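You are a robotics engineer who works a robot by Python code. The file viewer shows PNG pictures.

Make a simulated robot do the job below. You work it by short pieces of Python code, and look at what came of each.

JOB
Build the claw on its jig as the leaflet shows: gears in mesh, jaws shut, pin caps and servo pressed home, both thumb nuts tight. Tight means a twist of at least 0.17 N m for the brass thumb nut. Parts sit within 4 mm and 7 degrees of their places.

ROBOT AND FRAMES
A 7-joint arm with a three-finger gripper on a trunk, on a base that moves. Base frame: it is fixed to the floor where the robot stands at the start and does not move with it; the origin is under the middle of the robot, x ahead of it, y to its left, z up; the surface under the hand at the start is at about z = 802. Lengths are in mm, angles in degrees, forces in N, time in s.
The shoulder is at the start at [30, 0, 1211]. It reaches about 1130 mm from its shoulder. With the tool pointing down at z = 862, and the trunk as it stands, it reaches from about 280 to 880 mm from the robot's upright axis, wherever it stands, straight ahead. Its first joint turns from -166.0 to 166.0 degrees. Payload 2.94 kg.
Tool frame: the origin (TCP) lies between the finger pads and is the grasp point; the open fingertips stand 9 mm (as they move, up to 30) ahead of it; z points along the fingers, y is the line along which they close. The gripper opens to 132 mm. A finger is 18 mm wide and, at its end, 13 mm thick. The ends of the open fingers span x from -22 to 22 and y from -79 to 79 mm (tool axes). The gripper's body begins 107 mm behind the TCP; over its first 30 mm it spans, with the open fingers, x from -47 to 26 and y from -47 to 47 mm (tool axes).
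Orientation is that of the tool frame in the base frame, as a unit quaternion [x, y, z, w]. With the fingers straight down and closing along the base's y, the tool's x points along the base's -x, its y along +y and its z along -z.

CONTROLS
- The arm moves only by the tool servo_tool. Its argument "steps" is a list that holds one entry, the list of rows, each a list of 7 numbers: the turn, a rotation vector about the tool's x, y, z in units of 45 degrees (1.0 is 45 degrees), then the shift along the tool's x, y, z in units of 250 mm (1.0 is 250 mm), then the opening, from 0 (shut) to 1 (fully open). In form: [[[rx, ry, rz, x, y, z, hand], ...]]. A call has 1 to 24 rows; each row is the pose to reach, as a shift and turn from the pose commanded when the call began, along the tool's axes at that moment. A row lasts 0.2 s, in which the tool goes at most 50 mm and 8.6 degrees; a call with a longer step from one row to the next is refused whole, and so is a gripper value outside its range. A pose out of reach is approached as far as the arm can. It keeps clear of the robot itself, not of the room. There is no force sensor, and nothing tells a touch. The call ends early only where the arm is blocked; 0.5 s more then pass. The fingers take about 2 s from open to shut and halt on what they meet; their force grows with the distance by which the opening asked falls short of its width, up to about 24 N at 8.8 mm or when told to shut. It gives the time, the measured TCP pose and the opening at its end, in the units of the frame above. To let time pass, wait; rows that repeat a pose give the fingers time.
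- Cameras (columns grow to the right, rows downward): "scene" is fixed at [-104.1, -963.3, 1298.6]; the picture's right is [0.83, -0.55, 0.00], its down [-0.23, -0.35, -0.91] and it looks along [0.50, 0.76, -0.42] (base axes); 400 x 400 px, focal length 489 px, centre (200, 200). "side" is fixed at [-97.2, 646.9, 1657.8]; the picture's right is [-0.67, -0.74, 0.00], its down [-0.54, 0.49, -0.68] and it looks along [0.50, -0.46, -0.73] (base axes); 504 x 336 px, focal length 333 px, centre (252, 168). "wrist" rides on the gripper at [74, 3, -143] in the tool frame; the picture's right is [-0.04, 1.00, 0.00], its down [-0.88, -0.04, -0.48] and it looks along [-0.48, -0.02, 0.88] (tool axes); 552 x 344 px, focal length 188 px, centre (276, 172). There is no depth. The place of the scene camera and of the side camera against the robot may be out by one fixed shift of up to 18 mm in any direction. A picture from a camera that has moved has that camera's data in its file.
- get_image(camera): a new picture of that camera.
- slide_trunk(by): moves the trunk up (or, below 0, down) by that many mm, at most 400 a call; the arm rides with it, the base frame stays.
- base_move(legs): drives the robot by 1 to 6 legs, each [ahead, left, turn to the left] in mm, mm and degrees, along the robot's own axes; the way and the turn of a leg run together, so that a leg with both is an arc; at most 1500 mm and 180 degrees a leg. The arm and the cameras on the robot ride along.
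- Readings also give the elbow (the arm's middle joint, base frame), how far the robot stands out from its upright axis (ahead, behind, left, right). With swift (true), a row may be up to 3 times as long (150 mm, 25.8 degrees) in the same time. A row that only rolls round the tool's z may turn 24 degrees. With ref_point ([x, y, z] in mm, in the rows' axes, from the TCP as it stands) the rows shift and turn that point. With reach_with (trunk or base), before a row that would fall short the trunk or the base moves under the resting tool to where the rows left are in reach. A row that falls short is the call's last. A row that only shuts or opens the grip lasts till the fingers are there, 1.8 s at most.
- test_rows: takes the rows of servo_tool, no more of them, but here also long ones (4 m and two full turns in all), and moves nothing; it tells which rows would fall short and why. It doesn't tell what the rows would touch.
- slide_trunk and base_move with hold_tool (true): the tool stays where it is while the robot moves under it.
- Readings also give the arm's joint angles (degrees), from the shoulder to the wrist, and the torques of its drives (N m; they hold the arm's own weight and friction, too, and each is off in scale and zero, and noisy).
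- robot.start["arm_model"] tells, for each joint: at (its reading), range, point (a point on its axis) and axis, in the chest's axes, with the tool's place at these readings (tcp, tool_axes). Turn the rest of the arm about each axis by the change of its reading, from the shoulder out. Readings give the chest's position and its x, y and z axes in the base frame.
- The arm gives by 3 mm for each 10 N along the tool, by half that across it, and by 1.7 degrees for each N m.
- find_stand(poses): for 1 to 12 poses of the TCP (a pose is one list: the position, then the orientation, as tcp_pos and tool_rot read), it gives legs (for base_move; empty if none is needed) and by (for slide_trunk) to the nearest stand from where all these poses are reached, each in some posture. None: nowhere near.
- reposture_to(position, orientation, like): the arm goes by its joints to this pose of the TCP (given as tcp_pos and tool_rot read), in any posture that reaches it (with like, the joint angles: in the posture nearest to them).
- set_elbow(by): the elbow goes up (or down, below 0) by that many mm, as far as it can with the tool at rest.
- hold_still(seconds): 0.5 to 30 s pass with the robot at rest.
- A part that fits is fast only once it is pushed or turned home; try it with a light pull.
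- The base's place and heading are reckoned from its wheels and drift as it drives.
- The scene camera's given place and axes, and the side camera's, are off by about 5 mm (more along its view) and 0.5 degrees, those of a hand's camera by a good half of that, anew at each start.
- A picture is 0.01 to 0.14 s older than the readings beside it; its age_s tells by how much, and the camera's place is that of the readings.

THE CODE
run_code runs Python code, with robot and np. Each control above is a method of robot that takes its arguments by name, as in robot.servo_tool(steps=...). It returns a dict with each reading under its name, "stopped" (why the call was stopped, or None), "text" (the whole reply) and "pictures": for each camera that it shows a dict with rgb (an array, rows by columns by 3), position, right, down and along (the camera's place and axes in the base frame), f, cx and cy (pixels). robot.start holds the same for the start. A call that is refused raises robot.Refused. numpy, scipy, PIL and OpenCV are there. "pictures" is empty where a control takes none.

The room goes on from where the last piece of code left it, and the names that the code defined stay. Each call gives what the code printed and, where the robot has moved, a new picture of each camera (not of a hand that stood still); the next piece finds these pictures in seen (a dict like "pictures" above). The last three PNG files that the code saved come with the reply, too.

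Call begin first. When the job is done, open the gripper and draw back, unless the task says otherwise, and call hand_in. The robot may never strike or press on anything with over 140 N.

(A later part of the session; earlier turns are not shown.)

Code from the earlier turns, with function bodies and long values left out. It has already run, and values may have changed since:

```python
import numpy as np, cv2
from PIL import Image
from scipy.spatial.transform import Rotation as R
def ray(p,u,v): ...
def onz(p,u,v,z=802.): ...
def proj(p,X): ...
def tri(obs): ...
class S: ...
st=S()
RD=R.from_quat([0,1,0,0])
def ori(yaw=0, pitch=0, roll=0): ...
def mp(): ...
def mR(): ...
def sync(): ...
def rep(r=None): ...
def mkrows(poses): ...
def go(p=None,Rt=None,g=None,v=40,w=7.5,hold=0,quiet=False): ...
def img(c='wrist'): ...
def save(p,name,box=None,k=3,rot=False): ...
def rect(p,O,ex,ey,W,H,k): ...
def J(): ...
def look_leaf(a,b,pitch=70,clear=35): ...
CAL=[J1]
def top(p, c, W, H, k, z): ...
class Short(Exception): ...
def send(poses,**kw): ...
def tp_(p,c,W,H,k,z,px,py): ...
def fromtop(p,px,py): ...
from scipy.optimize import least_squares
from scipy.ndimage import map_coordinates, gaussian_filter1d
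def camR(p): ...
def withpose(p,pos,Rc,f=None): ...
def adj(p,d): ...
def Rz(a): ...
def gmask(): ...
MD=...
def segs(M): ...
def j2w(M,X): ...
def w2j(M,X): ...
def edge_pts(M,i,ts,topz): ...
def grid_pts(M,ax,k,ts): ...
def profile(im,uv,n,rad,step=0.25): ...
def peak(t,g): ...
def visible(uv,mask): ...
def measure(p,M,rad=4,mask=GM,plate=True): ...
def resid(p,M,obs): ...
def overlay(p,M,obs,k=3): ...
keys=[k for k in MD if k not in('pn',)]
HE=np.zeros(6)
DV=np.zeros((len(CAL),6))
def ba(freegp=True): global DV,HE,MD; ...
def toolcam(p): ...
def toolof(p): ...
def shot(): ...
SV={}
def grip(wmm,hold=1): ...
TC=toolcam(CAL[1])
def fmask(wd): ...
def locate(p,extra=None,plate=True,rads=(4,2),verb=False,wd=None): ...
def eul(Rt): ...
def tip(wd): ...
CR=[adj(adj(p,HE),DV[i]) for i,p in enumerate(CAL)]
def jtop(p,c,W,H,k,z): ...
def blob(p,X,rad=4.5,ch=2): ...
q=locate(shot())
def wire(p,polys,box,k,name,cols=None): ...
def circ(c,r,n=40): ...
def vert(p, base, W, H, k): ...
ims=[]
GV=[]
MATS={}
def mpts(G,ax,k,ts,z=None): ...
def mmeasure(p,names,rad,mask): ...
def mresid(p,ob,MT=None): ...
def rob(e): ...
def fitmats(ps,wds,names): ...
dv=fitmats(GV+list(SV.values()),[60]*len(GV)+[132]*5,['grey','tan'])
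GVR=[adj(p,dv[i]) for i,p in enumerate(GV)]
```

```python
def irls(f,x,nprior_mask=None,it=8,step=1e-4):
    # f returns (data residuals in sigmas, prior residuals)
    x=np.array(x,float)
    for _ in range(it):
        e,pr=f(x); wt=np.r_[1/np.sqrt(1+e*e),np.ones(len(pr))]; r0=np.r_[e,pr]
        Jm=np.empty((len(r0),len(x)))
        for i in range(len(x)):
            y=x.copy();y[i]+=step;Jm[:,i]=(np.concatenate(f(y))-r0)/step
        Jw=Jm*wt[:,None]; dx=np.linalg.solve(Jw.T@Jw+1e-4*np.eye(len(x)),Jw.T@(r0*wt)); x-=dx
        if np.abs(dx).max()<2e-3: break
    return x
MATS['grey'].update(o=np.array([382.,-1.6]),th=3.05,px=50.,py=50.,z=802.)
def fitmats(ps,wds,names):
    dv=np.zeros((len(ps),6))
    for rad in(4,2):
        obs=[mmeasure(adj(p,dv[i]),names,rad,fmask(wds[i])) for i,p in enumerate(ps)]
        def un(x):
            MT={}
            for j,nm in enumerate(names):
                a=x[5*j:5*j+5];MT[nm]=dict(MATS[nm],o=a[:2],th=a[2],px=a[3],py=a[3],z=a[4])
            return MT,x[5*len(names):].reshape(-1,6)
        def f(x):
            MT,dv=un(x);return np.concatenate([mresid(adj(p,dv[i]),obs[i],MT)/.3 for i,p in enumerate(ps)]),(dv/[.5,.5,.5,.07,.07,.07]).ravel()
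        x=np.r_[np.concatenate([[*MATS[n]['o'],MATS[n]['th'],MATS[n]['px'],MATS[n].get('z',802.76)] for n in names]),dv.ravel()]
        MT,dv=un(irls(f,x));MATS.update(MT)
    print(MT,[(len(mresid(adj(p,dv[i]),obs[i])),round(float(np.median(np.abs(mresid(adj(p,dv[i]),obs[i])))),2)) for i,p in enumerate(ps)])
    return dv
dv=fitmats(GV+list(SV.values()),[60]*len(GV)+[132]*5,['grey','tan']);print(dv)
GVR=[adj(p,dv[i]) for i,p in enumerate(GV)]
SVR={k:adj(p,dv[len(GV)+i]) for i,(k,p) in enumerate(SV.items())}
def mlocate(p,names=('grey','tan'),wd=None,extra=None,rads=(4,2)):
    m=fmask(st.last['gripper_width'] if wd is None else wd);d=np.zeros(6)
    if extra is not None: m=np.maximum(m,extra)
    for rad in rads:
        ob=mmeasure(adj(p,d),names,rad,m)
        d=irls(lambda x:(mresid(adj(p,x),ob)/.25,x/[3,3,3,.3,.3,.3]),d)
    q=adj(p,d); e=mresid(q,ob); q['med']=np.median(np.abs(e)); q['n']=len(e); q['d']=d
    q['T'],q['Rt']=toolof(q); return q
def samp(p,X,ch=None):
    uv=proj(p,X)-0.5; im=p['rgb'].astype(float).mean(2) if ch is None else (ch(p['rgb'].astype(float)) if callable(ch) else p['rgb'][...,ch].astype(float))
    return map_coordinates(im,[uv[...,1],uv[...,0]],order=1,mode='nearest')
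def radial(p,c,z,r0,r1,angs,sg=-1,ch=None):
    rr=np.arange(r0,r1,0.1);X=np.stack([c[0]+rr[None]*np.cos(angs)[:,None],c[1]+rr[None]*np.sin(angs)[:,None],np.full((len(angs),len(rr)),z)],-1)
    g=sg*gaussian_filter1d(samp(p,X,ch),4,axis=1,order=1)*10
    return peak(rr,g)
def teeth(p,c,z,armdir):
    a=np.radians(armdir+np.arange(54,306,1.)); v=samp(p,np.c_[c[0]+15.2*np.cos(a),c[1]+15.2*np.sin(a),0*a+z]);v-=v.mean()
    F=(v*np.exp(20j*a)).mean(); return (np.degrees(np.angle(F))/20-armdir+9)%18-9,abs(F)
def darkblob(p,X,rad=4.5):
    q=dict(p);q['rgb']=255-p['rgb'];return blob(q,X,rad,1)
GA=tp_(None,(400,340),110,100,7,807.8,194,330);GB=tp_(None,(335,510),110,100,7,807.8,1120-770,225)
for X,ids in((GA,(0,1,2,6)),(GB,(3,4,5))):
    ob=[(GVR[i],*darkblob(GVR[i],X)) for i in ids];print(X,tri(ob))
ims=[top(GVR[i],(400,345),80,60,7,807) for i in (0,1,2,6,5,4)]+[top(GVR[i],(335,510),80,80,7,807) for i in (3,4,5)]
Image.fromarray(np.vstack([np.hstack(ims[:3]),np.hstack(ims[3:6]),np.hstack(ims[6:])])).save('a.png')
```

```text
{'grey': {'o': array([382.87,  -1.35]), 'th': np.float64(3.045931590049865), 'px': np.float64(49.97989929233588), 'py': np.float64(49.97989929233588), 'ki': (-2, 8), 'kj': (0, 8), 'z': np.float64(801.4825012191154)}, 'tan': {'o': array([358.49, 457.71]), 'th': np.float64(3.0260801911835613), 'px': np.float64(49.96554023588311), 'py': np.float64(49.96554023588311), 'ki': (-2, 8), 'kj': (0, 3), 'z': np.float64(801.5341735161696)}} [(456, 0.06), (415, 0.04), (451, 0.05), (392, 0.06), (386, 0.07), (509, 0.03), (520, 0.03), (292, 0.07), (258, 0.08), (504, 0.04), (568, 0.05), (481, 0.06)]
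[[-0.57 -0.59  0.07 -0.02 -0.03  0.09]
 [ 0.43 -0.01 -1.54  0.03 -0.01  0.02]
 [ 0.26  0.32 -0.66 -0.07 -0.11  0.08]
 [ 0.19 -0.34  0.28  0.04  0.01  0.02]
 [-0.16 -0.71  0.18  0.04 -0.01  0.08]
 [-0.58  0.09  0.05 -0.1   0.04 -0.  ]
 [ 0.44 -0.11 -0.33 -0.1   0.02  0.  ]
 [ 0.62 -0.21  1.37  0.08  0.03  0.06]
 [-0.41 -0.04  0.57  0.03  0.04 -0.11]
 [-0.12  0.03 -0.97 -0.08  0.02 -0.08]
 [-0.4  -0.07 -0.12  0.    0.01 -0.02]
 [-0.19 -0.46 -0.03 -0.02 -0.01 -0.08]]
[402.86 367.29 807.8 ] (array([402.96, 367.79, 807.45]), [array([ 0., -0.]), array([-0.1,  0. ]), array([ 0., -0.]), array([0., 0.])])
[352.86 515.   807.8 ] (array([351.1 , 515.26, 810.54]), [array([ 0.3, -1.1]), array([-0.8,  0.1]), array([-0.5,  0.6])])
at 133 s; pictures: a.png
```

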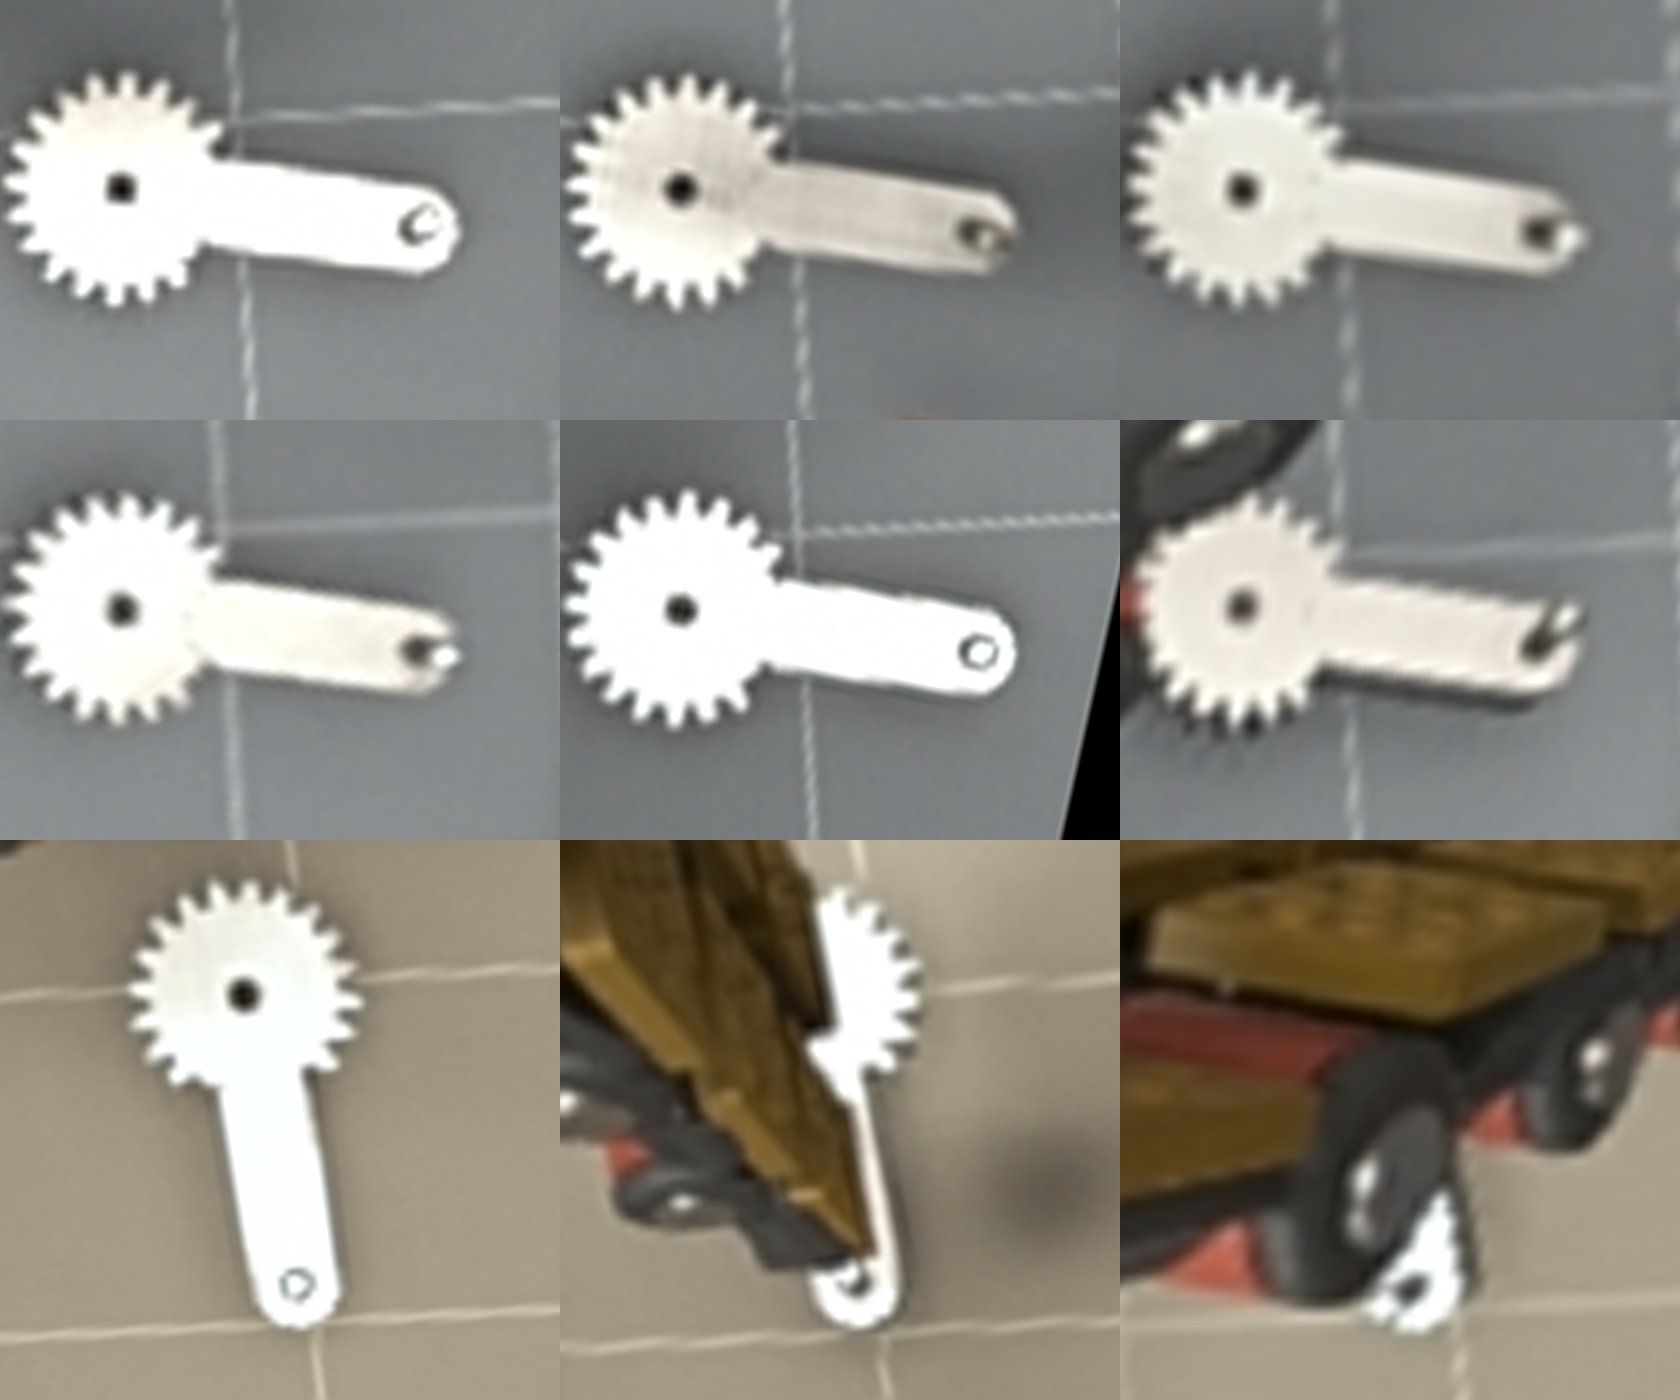

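```python
MD['gp']=50.0; MD['zt']=801.5;MD['zj']=817.1;MD['zp']=821.4
ks=[k for k in keys if k!='gp']
for rad in (3,2):
    obs=[measure(adj(adj(p,HE),DV[i]),MD,rad) for i,p in enumerate(CAL)]
    PH=[adj(p,HE) for p in CAL]
    def un(x):
        M=dict(MD);M.update(zip(ks,x[:len(ks)]));return M,x[len(ks):].reshape(-1,6)
    def f(x):
        M,dv=un(x);return np.concatenate([resid(adj(p,dv[i]),M,obs[i])/.3 for i,p in enumerate(PH)]),(dv/[.5,.5,.5,.07,.07,.07]).ravel()
    MD,DV=un(irls(f,np.r_[[MD[k] for k in ks],DV.ravel()],it=4))
print({k:round(float(v),2) for k,v in MD.items()},DV.std(0))
CR=[adj(p,DV[i]) for i,p in enumerate(PH)]
for n,X in dict(GL=(0,15,829),GR=(0,-15,829),LL=(30,9,829),LR=(30,-9,829),SL=(-7.3,48,838),SR=(-7.3,-48,838)).items():
    X=j2w(MD,X)
    for it in range(2):
        ob=[(p,*blob(p,X)) for p in CR]; X,e=tri(ob)
        ob=[o for o,e_ in zip(ob,e) if np.linalg.norm(e_)<1.2];X,e=tri(ob)
    print(n,w2j(MD,X),len(ob),np.std(e))
def bar_fit(p,c,z,ang,s0,s1,hw=6,ch=None,sg=-1,sides=(1,-1)):
    a=np.radians(ang);ex=np.array([np.cos(a),np.sin(a),0]);ey=np.array([-ex[1],ex[0],0]);ss=np.arange(s0,s1,1.);tt=np.arange(hw-2.5,hw+2.5,.1);T=[]
    for sd_ in sides:
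        X=np.r_[c[:2],z]+ss[:,None,None]*ex+sd_*tt[None,:,None]*ey
        o,m,ok=peak(tt,sg*gaussian_filter1d(samp(p,X,ch),4,axis=1,order=1));T.append(o*sd_)
    return ss,T
def geardir(p,c,z,ang):
    for it in range(2):
        ss,T=bar_fit(p,c,z,ang,20,39);mid=(T[0]+T[1])/2;ang+=np.degrees((mid*ss).sum()/(ss*ss).sum())
    return ang,np.mean(T[0]-T[1])
ZT=801.5
for i in (0,1,2,5):
    c=onz(GVR[i],*darkblob(GVR[i],GA),ZT+6);a,wd=geardir(GVR[i],c,ZT+6,-98);print('A',c,a,wd,teeth(GVR[i],c,ZT+6,a))
for p in (GVR[3],SVR['gears']):
    c=onz(p,*darkblob(p,GB),ZT+6);a,wd=geardir(p,c,ZT+6,-170);print('B',c,a,wd,teeth(p,c,ZT+6,a))
```

```text
{'ox': 350.57, 'oy': -353.55, 'th': 3.08, 'zt': 801.27, 'zj': 816.88, 'zp': 821.14, 'xa': -27.05, 'xb': 135.48, 'w': 65.84, 'pn': -19.0, 'pw': 57.87, 'pf': 78.61, 'y1': 41.92, 'y2': 35.81, 'x0': 5.17, 'gx': 1.43, 'gy': 1.86, 'gth': 3.05, 'gp': 50.0} [0.47 0.56 0.6  0.06 0.04 0.05]
GL [  0.95  15.45 828.34] 15 0.1687865186822955
GR [  0.9  -14.99 828.6 ] 15 0.13249737942901194
LL [ 30.87   9.24 828.33] 15 0.19550504398153573
LR [ 30.8   -8.78 828.5 ] 15 0.21615323782497967
SL [ -7.13  47.95 837.83] 5 0.06999999999999999
SR [ -7.3  -48.11 836.34] 4 0.1165922381636102
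A [402.98 367.77 807.5 ] -97.95837023164515 12.404923407675215 (np.float64(4.354733211712684), np.float64(31.69119264629124))
A [403.05 367.81 807.5 ] -98.41062072061224 12.200859208311401 (np.float64(5.227603973776922), np.float64(33.62351648434355))
A [402.92 367.81 807.5 ] -97.67574205481216 12.171080798269003 (np.float64(4.216719976389442), np.float64(21.188197677489217))
A [402.85 367.73 807.5 ] -97.84874624561914 12.524116864577687 (np.float64(4.312116989817241), np.float64(38.73366798575979))
B [352.77 515.23 807.5 ] -169.50741927974323 12.525778171965673 (np.float64(4.2804009840221795), np.float64(27.221274230470435))
B [352.82 515.2  807.5 ] -169.50449074182626 12.622202065135975 (np.float64(4.3331242284645555), np.float64(28.82163248954734))
at 133 s; pictures: none, as the robot has not moved
```

```python
def tip(wd): return 31.6-(55.6-np.sqrt(55.6**2-((wd-45)/2)**2))
st.off=np.zeros(3); st.roff=R.identity()
def cgo(p,Rt,**kw):
    kw.setdefault('quiet',True); kw.setdefault('hold',2)
    return go(np.asarray(p,float)+st.off,st.roff*Rt,**kw)
def vgo(p,Rt,loc,tol=0.25,rtol=0.15,n=5,verb=True,**kw):
    p=np.asarray(p,float)
    for i in range(n):
        cgo(p,Rt,**kw); q=loc(shot()); e=p-q['T']; er=(Rt*q['Rt'].inv()).as_rotvec(degrees=True)
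        if verb: print('  vis',q['T'],'e',e,'er',er,'med %.2f'%q['med'],q['n'])
        if q['med']>0.25 or q['n']<60: raise Exception('bad localisation')
        if np.abs(e).max()<tol and np.abs(er).max()<rtol: break
        gk=1.0 if i==0 else 0.7
        st.off=st.off+gk*e; st.roff=R.from_rotvec(gk*er,degrees=True)*st.roff
    return q
def dirv(a): return np.array([np.cos(np.radians(a)),np.sin(np.radians(a)),0])
def fingers(T,Rt,wd,z=None):
    out=[]
    for x0,x1,sg in((-9,9,-1),(4,22,1),(-22,-4,1)):
        P=np.array([(x0,sg*wd/2),(x1,sg*wd/2),(x1,sg*(wd/2+13)),(x0,sg*(wd/2+13)),(x0,sg*wd/2)])
        W=Rt.apply(np.c_[P,np.full(5,tip(wd))])+T
        if z is not None: W[:,2]=z
        out.append(W)
    return out
cA=np.array([402.95,367.8,0]);aA=-97.9
gp_=cA+37.5*dirv(aA)
grip(22)
go((gp_[0],gp_[1],880),ori(aA))
q=vgo((gp_[0],gp_[1],ZT+tip(22)+16),ori(aA),mlocate); print(J())
wire(q,fingers(q['T'],q['Rt'],22)+fingers(q['T'],q['Rt'],22,ZT+6),(226,80,326,190),10,'a.png',[(255,0,0)]*3+[(0,0,255)]*3);
```

```text
t 134.1 tcp [470.5, 419.8, 899.7] err [ 0.5 -0.2 -0.3] rot err [ 0.   0.1 -0.1] w 22.7 stopped None
t 136.3 tcp [398.2, 330.5, 880.5] err [ 0.4 -0.2  0.5] rot err [0.  0.2 0. ] w 22.7 stopped None
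  vis [396.91 329.64 848.36] e [ 0.89  1.01 -0.46] er [ 0.01 -0.14 -0.07] med 0.03 362
  vis [398.96 331.36 847.63] e [-1.17 -0.7   0.27] er [ 0.02 -0.15 -0.07] med 0.03 366
  vis [397.92 331.09 847.8 ] e [-0.13 -0.44  0.1 ] er [ 0.03 -0.15 -0.07] med 0.03 370
  vis [397.49 330.28 848.03] e [ 0.3   0.37 -0.13] er [-0.05  0.47 -0.04] med 0.03 362
  vis [397.89 330.33 848.4 ] e [-0.1   0.33 -0.5 ] er [0.14 0.02 0.16] med 0.04 363
[-41.9, 27.1, 30.3, 103.2, -0.2, 19.1, 140.2]
at 140 s; pictures: scene, wrist, side, a.png
```

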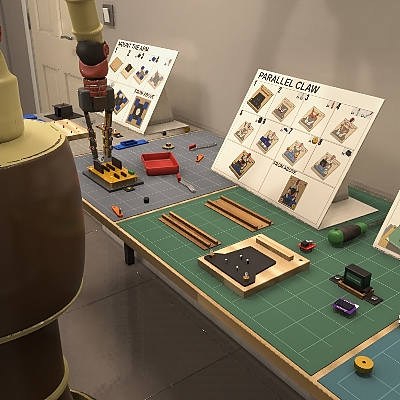

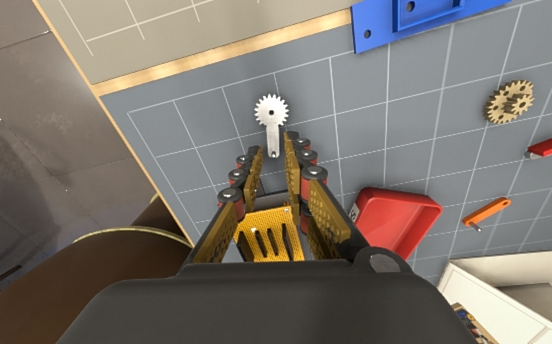

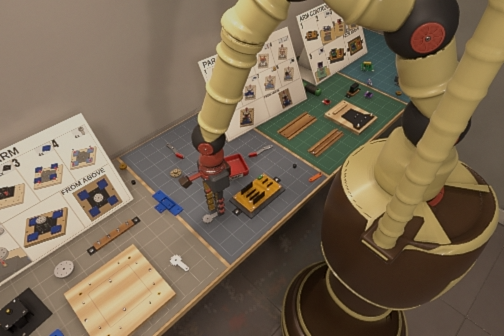

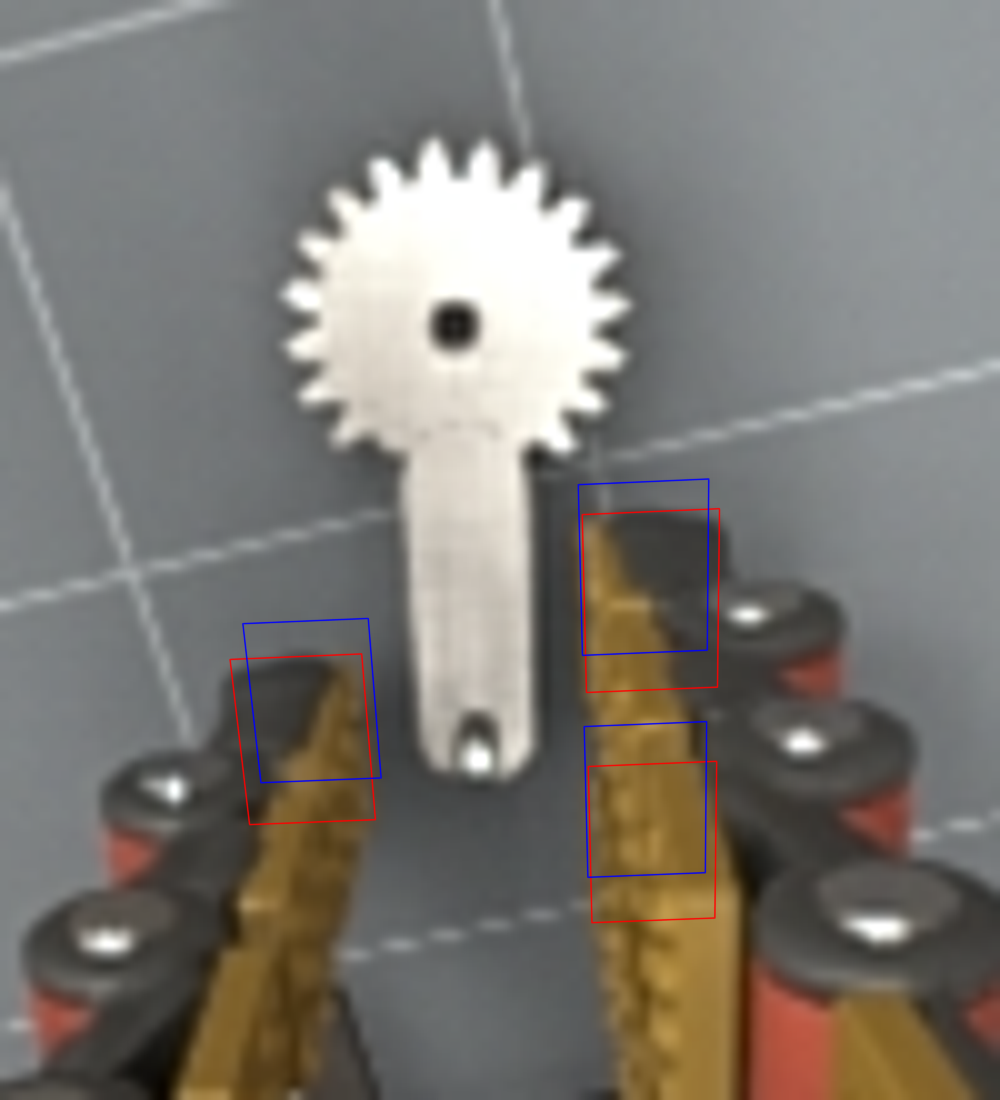

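```python
st.roff=R.identity()
grip(17,2)
q=vgo((gp_[0],gp_[1],ZT+tip(17)+8),ori(aA),mlocate,tol=0.6,rtol=0.5,n=3)
q=vgo((gp_[0],gp_[1],ZT+tip(17)+0.3),ori(aA),mlocate,tol=0.6,rtol=0.5,n=2)
a=wire(q,[],(236,90,316,190),8,None)
grip(0,3); q=mlocate(shot()); print(q['T'],eul(q['Rt']))
b=wire(q,[],(236,90,316,190),8,None)
PICK=q
Image.fromarray(np.hstack([a,b])).save('a.png')
```

```text
t 141.3 tcp [397.3, 330.3, 847.7] err [-0.7 -0.8  0.1] rot err [-0.2  0.   0.1] w 17.4 stopped None
  vis [397.91 330.58 839.66] e [-0.11  0.08 -0.35] er [ 0.27 -0.1   0.16] med 0.03 353
  vis [398.42 330.73 831.29] e [-0.62 -0.07  0.32] er [ 0.26 -0.09  0.17] med 0.04 350
  vis [397.65 330.73 831.73] e [ 0.14 -0.07 -0.12] er [-0.11  0.15 -0.34] med 0.03 349
t 145.0 tcp [398.0, 331.7, 831.9] err [0.7 0.4 0.6] rot err [-0.2  0.   0.2] w 12.0 stopped None
[397.23 331.32 831.88] [  0.07   0.05 -97.56]
at 145 s; pictures: scene, wrist, side, a.png
```

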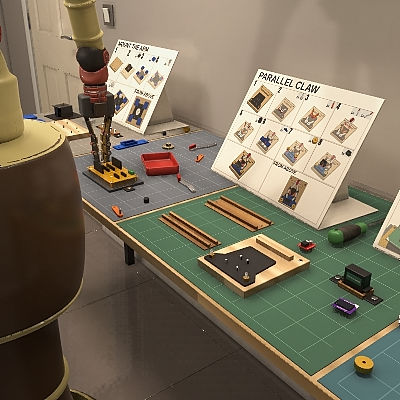

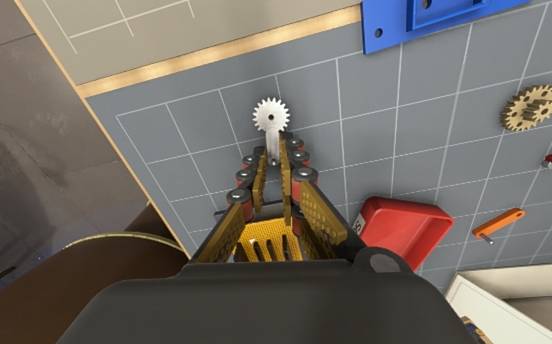

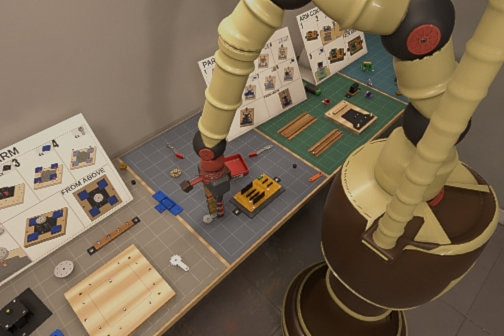

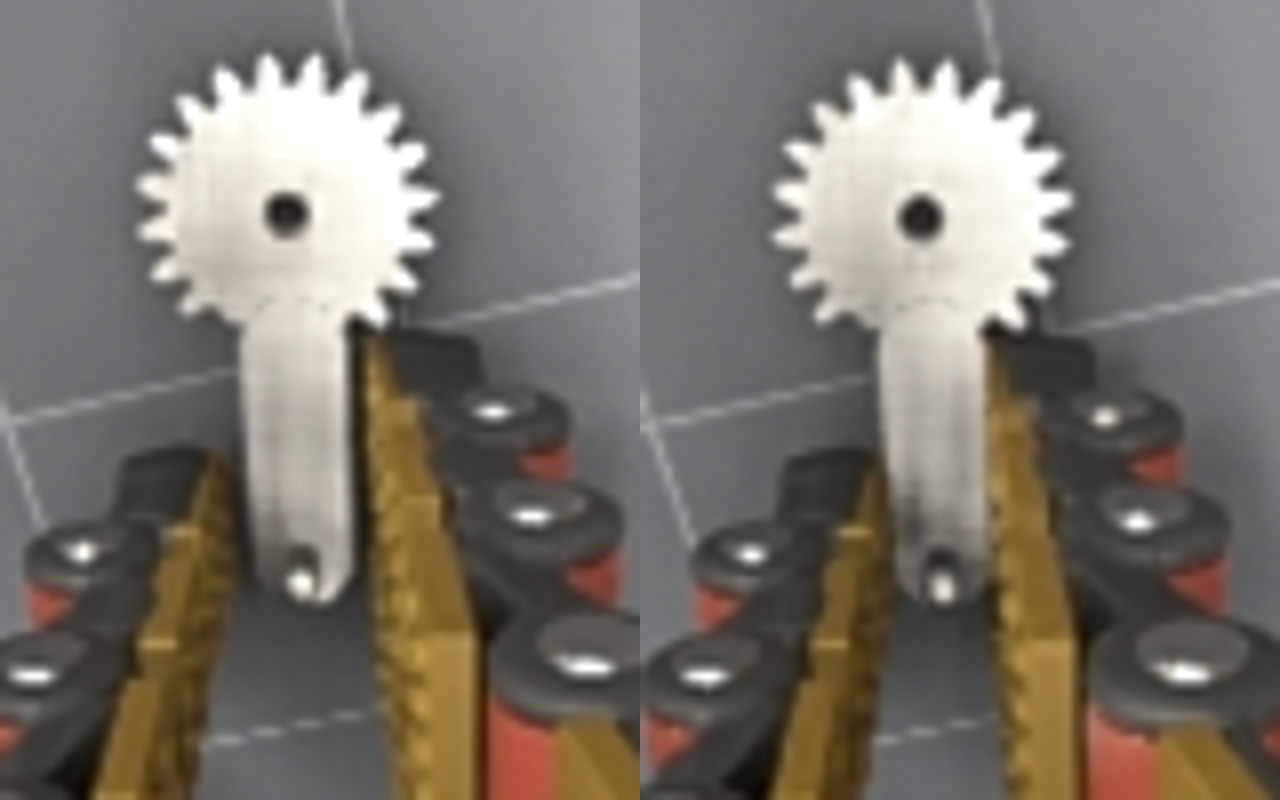

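```python
def intool(q,X): return q['Rt'].inv().apply(np.asarray(X)-q['T'])
def gear_state(q,cguess,z,ang):
    uv=darkblob(q,np.r_[cguess[:2],z]); c=onz(q,*uv,z); ph,amp=teeth(q,c,z,ang)
    return c,ang+(ph-4.4),uv,amp
c,a,uv,amp=gear_state(PICK,cA,ZT+6,aA); H=intool(PICK,c); print(c,a,uv,amp,'hole in tool',H,'yaw rel',a-eul(PICK['Rt'])[2])
go(st.p+[0,0,15],v=10,hold=1)
q=mlocate(shot());X=q['T']+q['Rt'].apply(H);c2,a2,uv2,amp=gear_state(q,X,X[2],a);print(uv2,intool(q,c2),a2-eul(q['Rt'])[2])
go(st.p+[0,0,90]); st.off=np.zeros(3); st.roff=R.identity()
go((540,50,950),ori(-40)); go((430,-300,930),ori(29.6)); print(J())
PIN={k:j2w(MD,[*v,0]) for k,v in dict(GL=(0.85,15.2),GR=(0.85,-15.2),LL=(30.85,9.),LR=(30.85,-9.),SL=(-7.2,48),SR=(-7.2,-48)).items()}
ZP=MD['zp'];TH=MD['th'];PHI=26.5
Rt=ori(TH+PHI-(a2-eul(q['Rt'])[2]))
def tcp_for(Hh,X,Rt): return np.asarray(X)-Rt.apply(Hh)
def hmask(P3,grow=3):
    m=np.zeros((344,552),np.uint8)
    for P in P3: cv2.fillConvexPoly(m,cv2.convexHull(proj(TC,P).astype(np.int32)),1)
    return cv2.dilate(m,np.ones((2*grow+1,)*2,np.uint8))
HM=hmask([np.vstack([circ(H,17),circ(H+[0,0,6],17)]),np.vstack([circ(H,7),circ(H+[-42,0,0],7)])])
loc=lambda p:locate(p,HM)
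q=vgo(tcp_for(H,PIN['GL']+[0,0,ZP+6+25],Rt),Rt,loc,tol=0.5,rtol=0.4,n=3)
X=q['T']+q['Rt'].apply(H);c3,a3,uv3,amp=gear_state(q,X,X[2],TH+PHI);print(uv3,intool(q,c3),a3-TH,w2j(MD,c3))
wire(q,[circ(PIN[k]+[0,0,ZP+7],2.5) for k in PIN]+fingers(q['T'],q['Rt'],12,ZP),(206,70,346,190),8,'a.png');
```

```text
[401.77 367.98 807.5 ] -97.22044165763947 [271.18 117.31] 40.37089194264772 hole in tool [36.92 -0.36 24.42] yaw rel 0.3437620020265939
t 145.9 tcp [397.6, 331.3, 845.5] err [ 0.3  0.  -0.8] rot err [-0.2  0.   0.2] w 12.0 stopped None
[271.27 116.96] [37.22 -0.27 24.42] 0.42582160728397866
t 147.0 tcp [397.7, 329.2, 936.4] err [ 0.4 -2.1  0.1] rot err [-0.3  0.1  0.2] w 12.0 stopped None
t 149.4 tcp [538.7, 51.2, 949.6] err [-1.3  1.2 -0.4] rot err [-0.1  0.   0.2] w 12.0 stopped None
t 152.6 tcp [429.3, -300.5, 929.8] err [-0.7 -0.5 -0.2] rot err [ 0.1 -0.1 -0.2] w 12.0 stopped None
[37.2, 18.7, 29.1, 104.3, 0.3, 27.6, -66.9]
  vis [ 381.83 -320.17  877.04] e [ 0.84  0.14 -0.49] er [-0.02 -0.07  0.05] med 0.05 459
  vis [ 383.46 -320.15  876.47] e [-0.79  0.12  0.08] er [-0.   -0.08  0.16] med 0.05 458
  vis [ 383.29 -320.06  876.49] e [-0.62  0.03  0.06] er [-0.01 -0.07  0.16] med 0.05 459
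[271.31 117.5 ] [36.74 -0.26 24.42] 26.452843022067427 [  1.5   15.4  852.11]
at 155 s; pictures: scene, wrist, side, a.png
```

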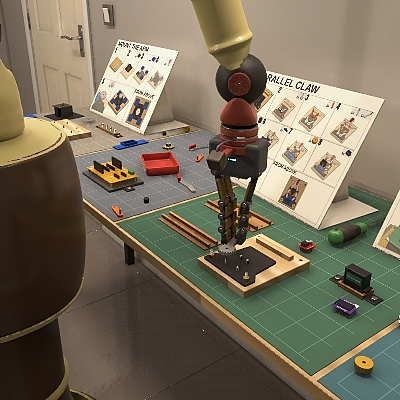

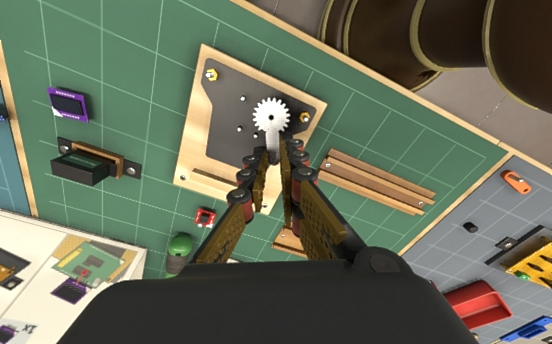

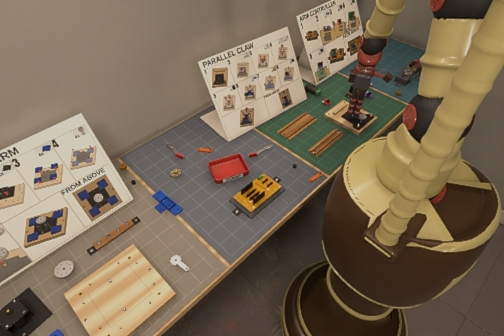

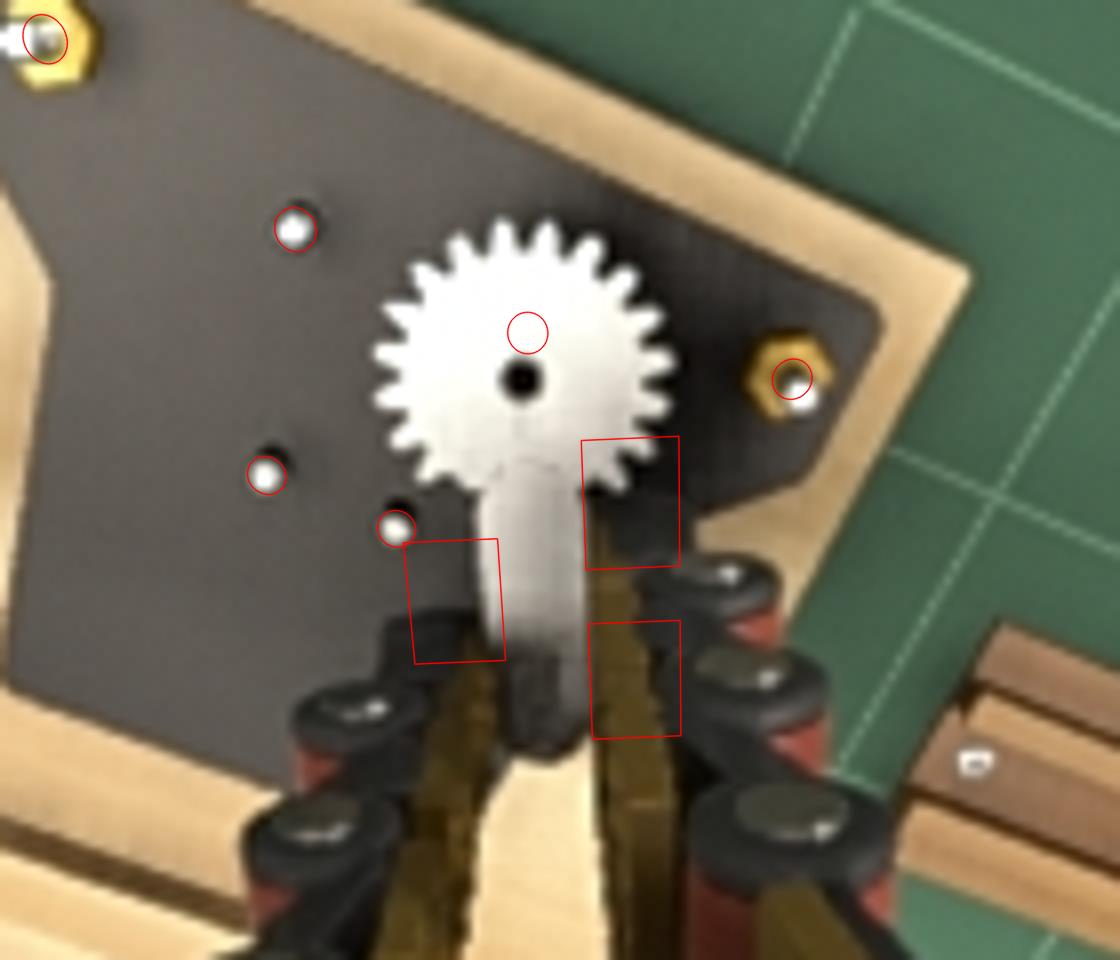

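```python
H=np.array([36.9,-0.3,24.42])
q=vgo(tcp_for(H,PIN['GL']+[0,0,ZP+6+11.5],Rt),Rt,loc,tol=0.3,rtol=0.4,n=6)
ims=[wire(q,[],(246,92,296,172),6,None)]
for h in (8.5,6,3,0.5):
    cgo(tcp_for(H,PIN['GL']+[0,0,ZP+6+h],Rt),Rt,v=2); q=loc(shot())
    X=q['T']+q['Rt'].apply(H);c3,a3,uv3,amp=gear_state(q,X,X[2],TH+PHI)
    print(h,'hole',w2j(MD,X)-[0,0,ZP+6],'uv',uv3,'ang',a3-TH,eul(q['Rt']),st.last['joint torques'][1:4],st.last['gripper_width'])
    ims.append(wire(q,[],(246,92,296,172),6,None))
    if X[2]-(ZP+6+h)>1.3: print('stall');break
Image.fromarray(np.hstack(ims)).save('a.png')
```

```text
vis [ 382.27 -319.74  862.96] e [ 0.42 -0.35  0.1 ] er [-0.06 -0.13 -0.34] med 0.05 453
  vis [ 383.03 -320.48  863.22] e [-0.34  0.38 -0.16] er [0.16 0.24 0.19] med 0.05 457
  vis [ 383.13 -320.57  863.11] e [-0.45  0.48 -0.05] er [0.16 0.22 0.16] med 0.04 458
  vis [ 382.51 -320.47  863.31] e [ 0.18  0.37 -0.25] er [-0.18 -0.25 -0.36] med 0.04 449
  vis [ 383.   -319.71  862.62] e [-0.31 -0.38  0.44] er [0.04 0.11 0.16] med 0.05 458
  vis [ 383.1  -319.99  862.78] e [-0.41 -0.1   0.28] er [0.04 0.12 0.15] med 0.05 456
8.5 hole [ 1.06 14.91  8.94] uv [271.17 118.01] ang 26.907273780209884 [ 0.06 -0.03 29.5 ] [-25.21, -18.29, -5.29] 12.0
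6 hole [ 0.42 15.07  5.82] uv [271.12 118.  ] ang 26.58785140505728 [ 0.07 -0.09 29.32] [-24.64, -17.35, -4.75] 12.0
3 hole [ 0.54 14.75  2.75] uv [271.   117.37] ang 26.305911430395753 [ 0.07 -0.09 29.29] [-24.84, -18.06, -4.41] 12.0
0.5 hole [ 0.61 14.72  1.05] uv [271.17 117.21] ang 26.39181566536226 [ 0.1  -0.08 29.24] [-24.97, -17.85, -5.66] 12.0
at 163 s; pictures: scene, wrist, side, a.png
```

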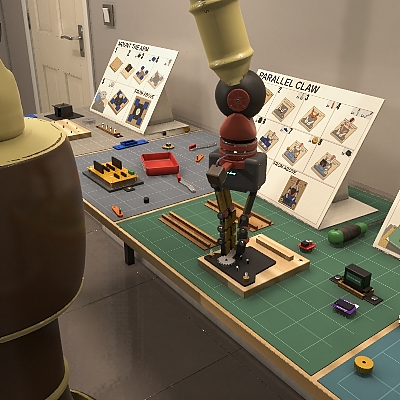

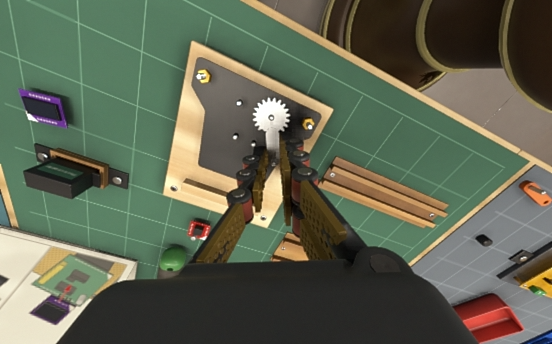

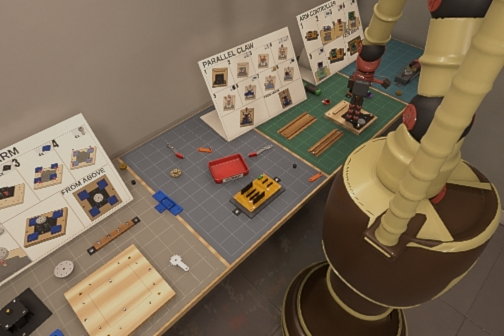

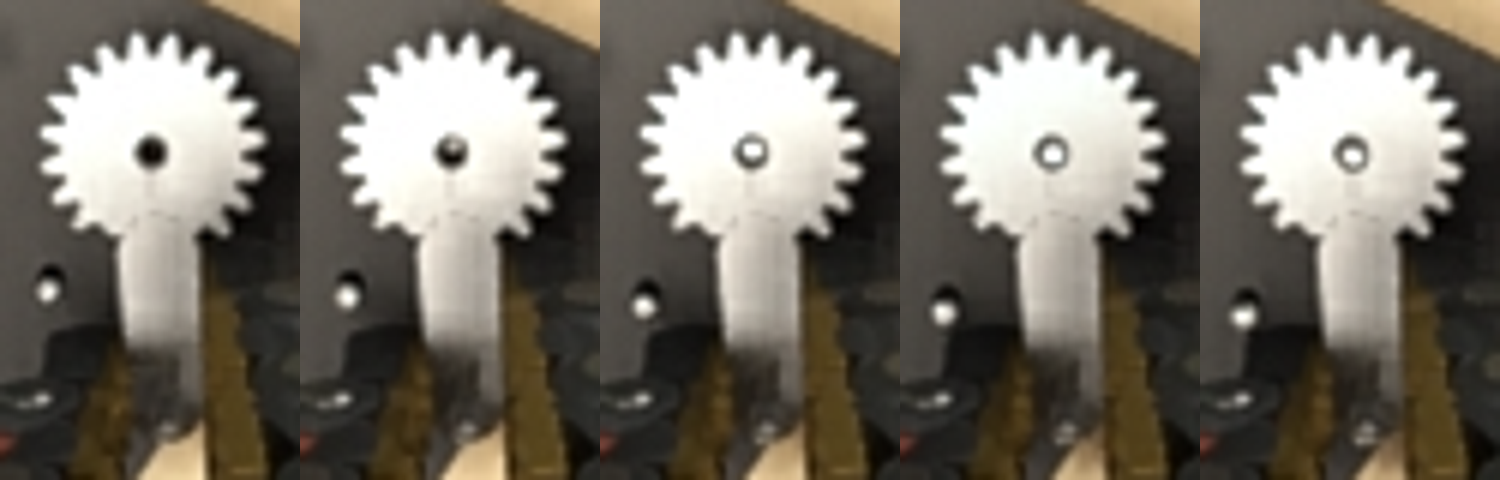

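```python
cgo(tcp_for(H,PIN['GL']+[0,0,ZP+6-0.3],Rt),Rt,v=2); q=loc(shot()); print(w2j(MD,q['T']+q['Rt'].apply(H))-[0,0,ZP+6])
grip(17,3)
go(st.p+[0,0,20],v=5); 
go(j2w(MD,[75,0,885]),ori(TH),hold=1)
q=locate(shot(),verb=True)
c,a,uv,amp=gear_state(q,PIN['GL'],ZP+6,TH+PHI);print(w2j(MD,c),a-TH,geardir(q,PIN['GL'],ZP+6,TH+PHI)[0]-TH)
Image.fromarray(jtop(q,(25,0),130,100,8,ZP+6)).save('a.png')
```

```text
[ 0.62 14.73  0.46]
t 165.3 tcp [383.2, -320.1, 851.5] err [ 1.2 -0.4  0.3] rot err [ 0.2 -0.1 -0.1] w 17.1 stopped None
t 166.6 tcp [381.5, -320.5, 870.7] err [-0.5 -0.8 -0.5] rot err [ 0.2 -0.1 -0.1] w 17.1 stopped None
t 167.9 tcp [425.6, -350.0, 886.0] err [ 0.1 -0.5  1. ] rot err [0.2 0.  0.4] w 17.1 stopped None
loc n 561 med 0.06 d [-0.13 -0.08 -0.59 -0.01  0.01 -0.08]
[  0.48  14.4  827.14] 25.76684853770903 25.719745856484874
at 168 s; pictures: scene, wrist, side, a.png
```

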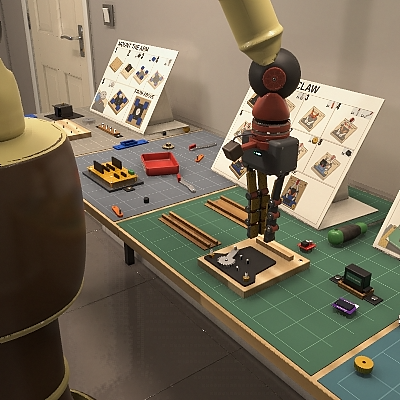

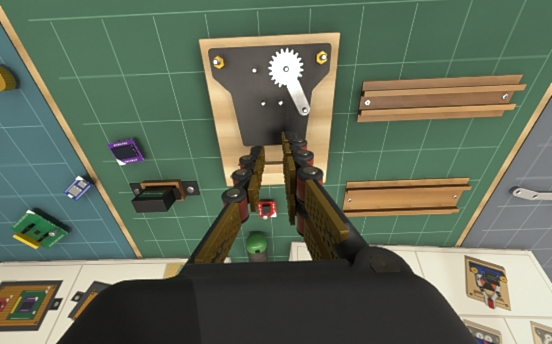

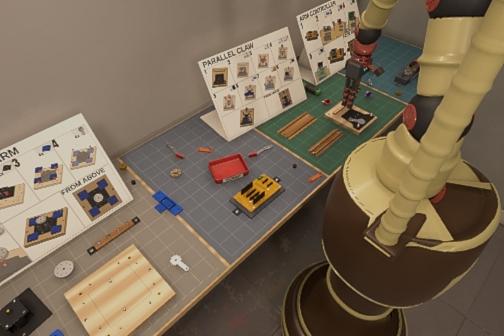

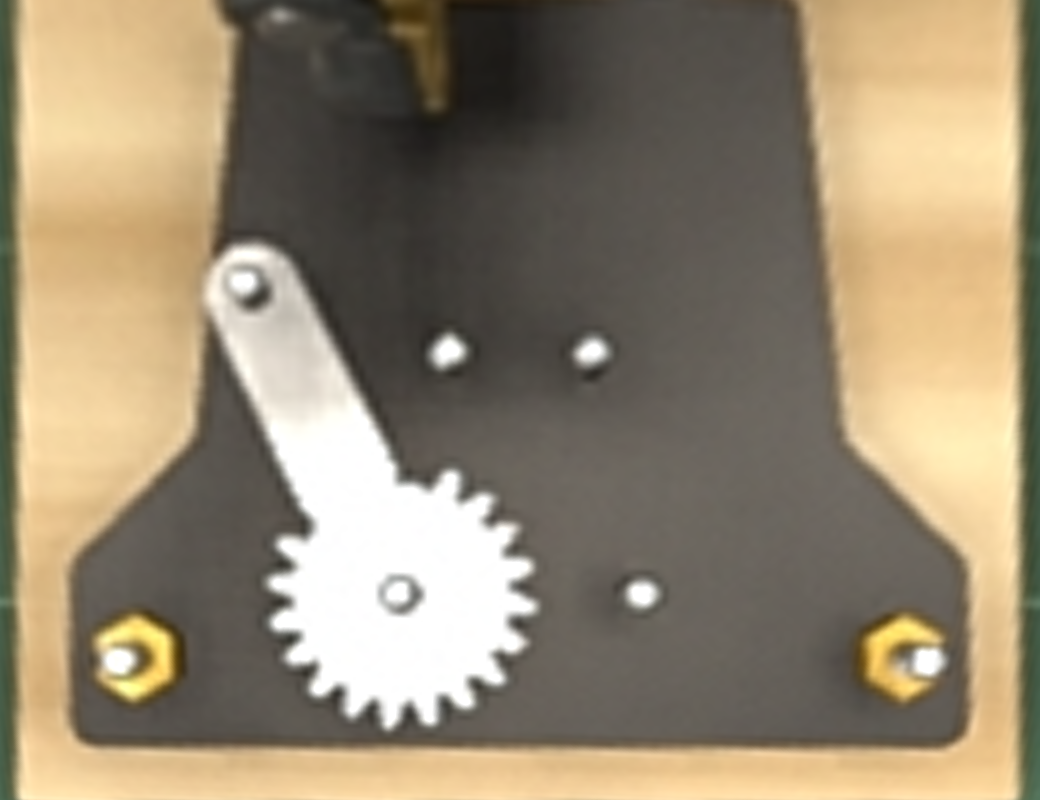

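```python
PIN['GL']=j2w(MD,[0.75,15.05,0]);PIN['GR']=j2w(MD,[0.75,-15.05,0]);PIN['LL']=j2w(MD,[30.75,9,0]);PIN['LR']=j2w(MD,[30.75,-9,0])
def reset_off(): st.off=np.zeros(3); st.roff=R.identity()
reset_off()
cB=np.array([352.8,515.2,0]);aB=-169.5
gp_=cB+38.0*dirv(aB); Rg=ori(aB+180)
grip(22)
go((430,-300,950));go((540,50,960),ori(5)); go((gp_[0]+30,gp_[1]-20,930),Rg); go((gp_[0],gp_[1],880))
q=vgo((gp_[0],gp_[1],ZT+tip(22)+16),Rg,mlocate,tol=0.6,rtol=0.5,n=3); print(J())
wire(q,fingers(q['T'],q['Rt'],22)+fingers(q['T'],q['Rt'],22,ZT+6),(226,110,326,220),10,'a.png',[(255,0,0)]*3+[(0,0,255)]*3);
```

```text
t 168.6 tcp [425.6, -350.3, 886.3] err [ 0.1 -0.8  1.3] rot err [0.3 0.  0.4] w 22.6 stopped None
t 169.7 tcp [429.4, -300.4, 949.9] err [-0.6 -0.4 -0.1] rot err [ 0.1 -0.1  0.4] w 22.6 stopped None
t 172.9 tcp [541.3, 49.6, 959.8] err [ 1.3 -0.4 -0.2] rot err [-0.   0.1 -0.2] w 22.6 stopped None
t 176.1 tcp [345.4, 487.1, 931.3] err [-0.  -1.2  1.3] rot err [-0.1 -0.1 -0.1] w 22.6 stopped None
t 177.7 tcp [316.0, 510.0, 878.4] err [ 0.6  1.7 -1.6] rot err [-0.1 -0.1 -0.1] w 22.6 stopped None
  vis [316.08 508.54 848.54] e [-0.64 -0.26 -0.64] er [0.16 0.07 0.  ] med 0.05 301
  vis [314.92 507.75 847.67] e [0.51 0.52 0.23] er [-0.06 -0.41  0.02] med 0.04 301
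[-60.6, 33.4, 30.6, 87.4, 0.8, 28.3, 49.4]
at 180 s; pictures: scene, wrist, side, a.png
```

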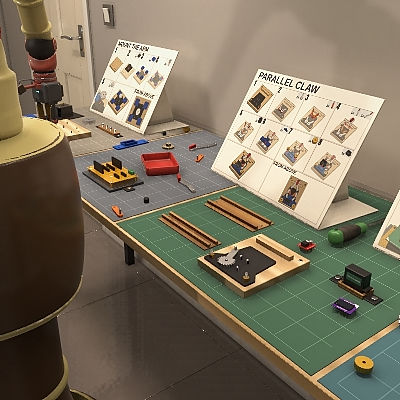

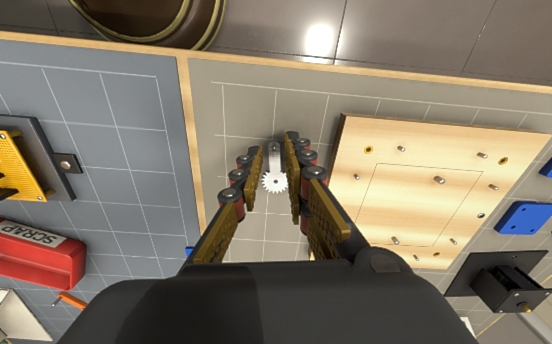

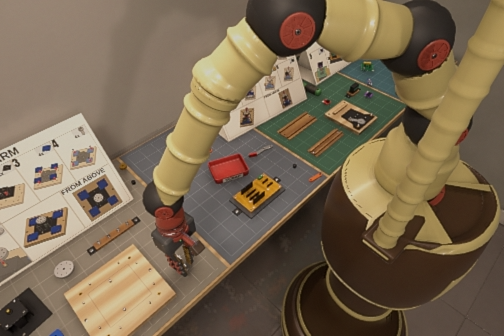

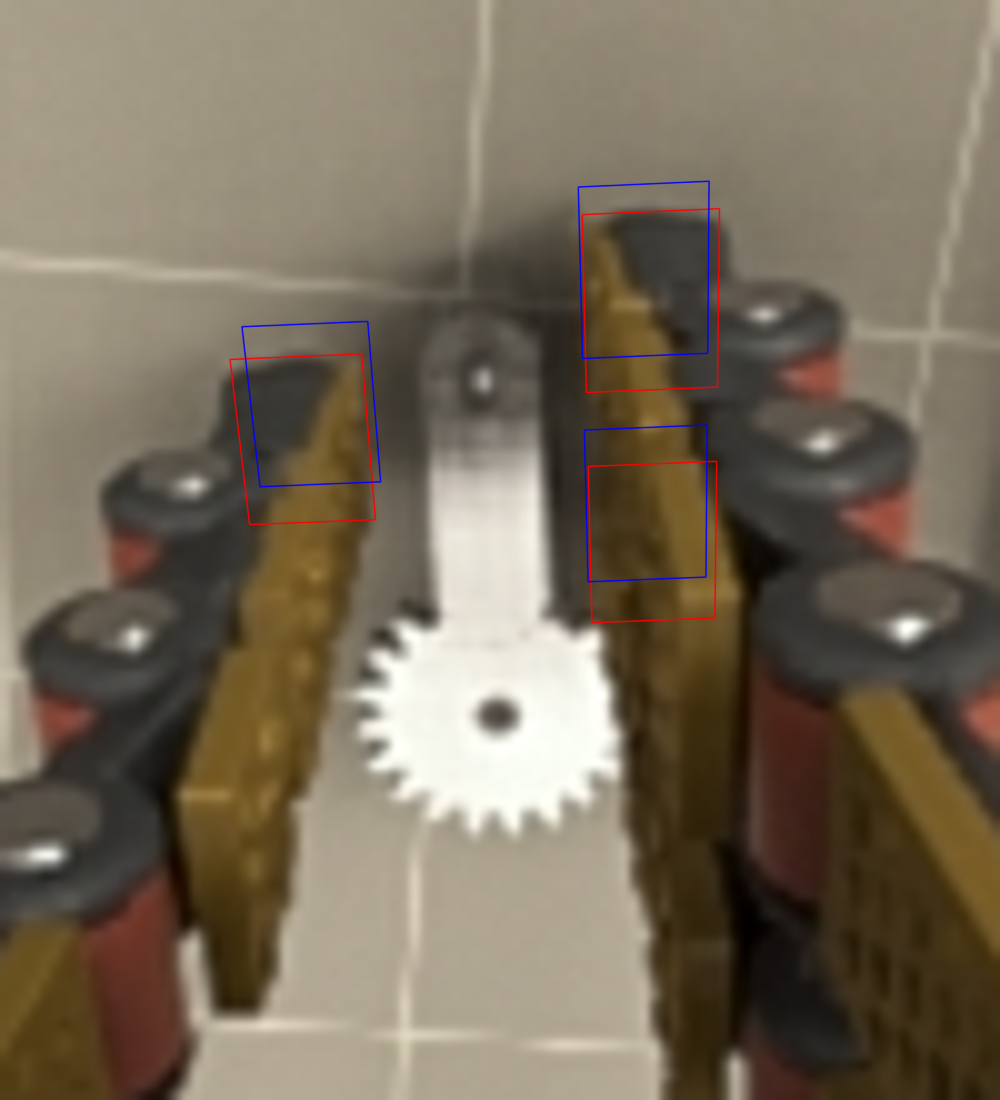

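```python
st.roff=R.identity()
grip(17,2)
q=vgo((gp_[0],gp_[1],ZT+tip(17)+8),Rg,mlocate,tol=0.6,rtol=0.5,n=3)
q=vgo((gp_[0],gp_[1],ZT+tip(17)+0.2),Rg,mlocate,tol=0.6,rtol=0.5,n=2)
a=wire(q,[],(236,125,316,205),8,None)
grip(0,3); q=mlocate(shot()); print(q['T'],eul(q['Rt']))
PICK=q
uv=darkblob(q,np.r_[cB[:2],ZT+6],3.5);c=onz(q,*uv,ZT+6);H=intool(q,c);print(uv,c,H)
b=wire(q,[circ(c,2.7),circ(c,16.5)],(236,125,316,205),8,None)
go(st.p+[0,0,15],v=10,hold=1)
q=mlocate(shot());X=q['T']+q['Rt'].apply(H);print(darkblob(q,X,3.5))
Image.fromarray(np.hstack([a,b,wire(q,[],(236,125,316,205),8,None)])).save('a.png')
```

```text
t 181.1 tcp [314.7, 509.1, 846.9] err [-0.1  1.1 -0.4] rot err [ 0.2  0.1 -0.1] w 17.3 stopped None
  vis [315.45 508.51 838.92] e [-0.01 -0.24  0.39] er [0.13 0.   0.02] med 0.04 285
  vis [315.34 507.78 831.74] e [ 0.09  0.49 -0.23] er [0.1  0.02 0.03] med 0.04 282
t 184.1 tcp [315.6, 508.4, 830.6] err [ 0.8  0.4 -0.3] rot err [-0.1  0.1  0.1] w 11.7 stopped None
[315.49 507.63 831.06] [-0.13  0.07 10.47]
[275.22 188.94] [352.99 514.27 807.5 ] [-38.11  -0.23  23.51]
t 185.1 tcp [315.8, 509.1, 845.5] err [ 1.   1.1 -0.4] rot err [-0.1  0.1  0.1] w 11.7 stopped None
[275.3  188.92]
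at 185 s; pictures: scene, wrist, side, a.png
```

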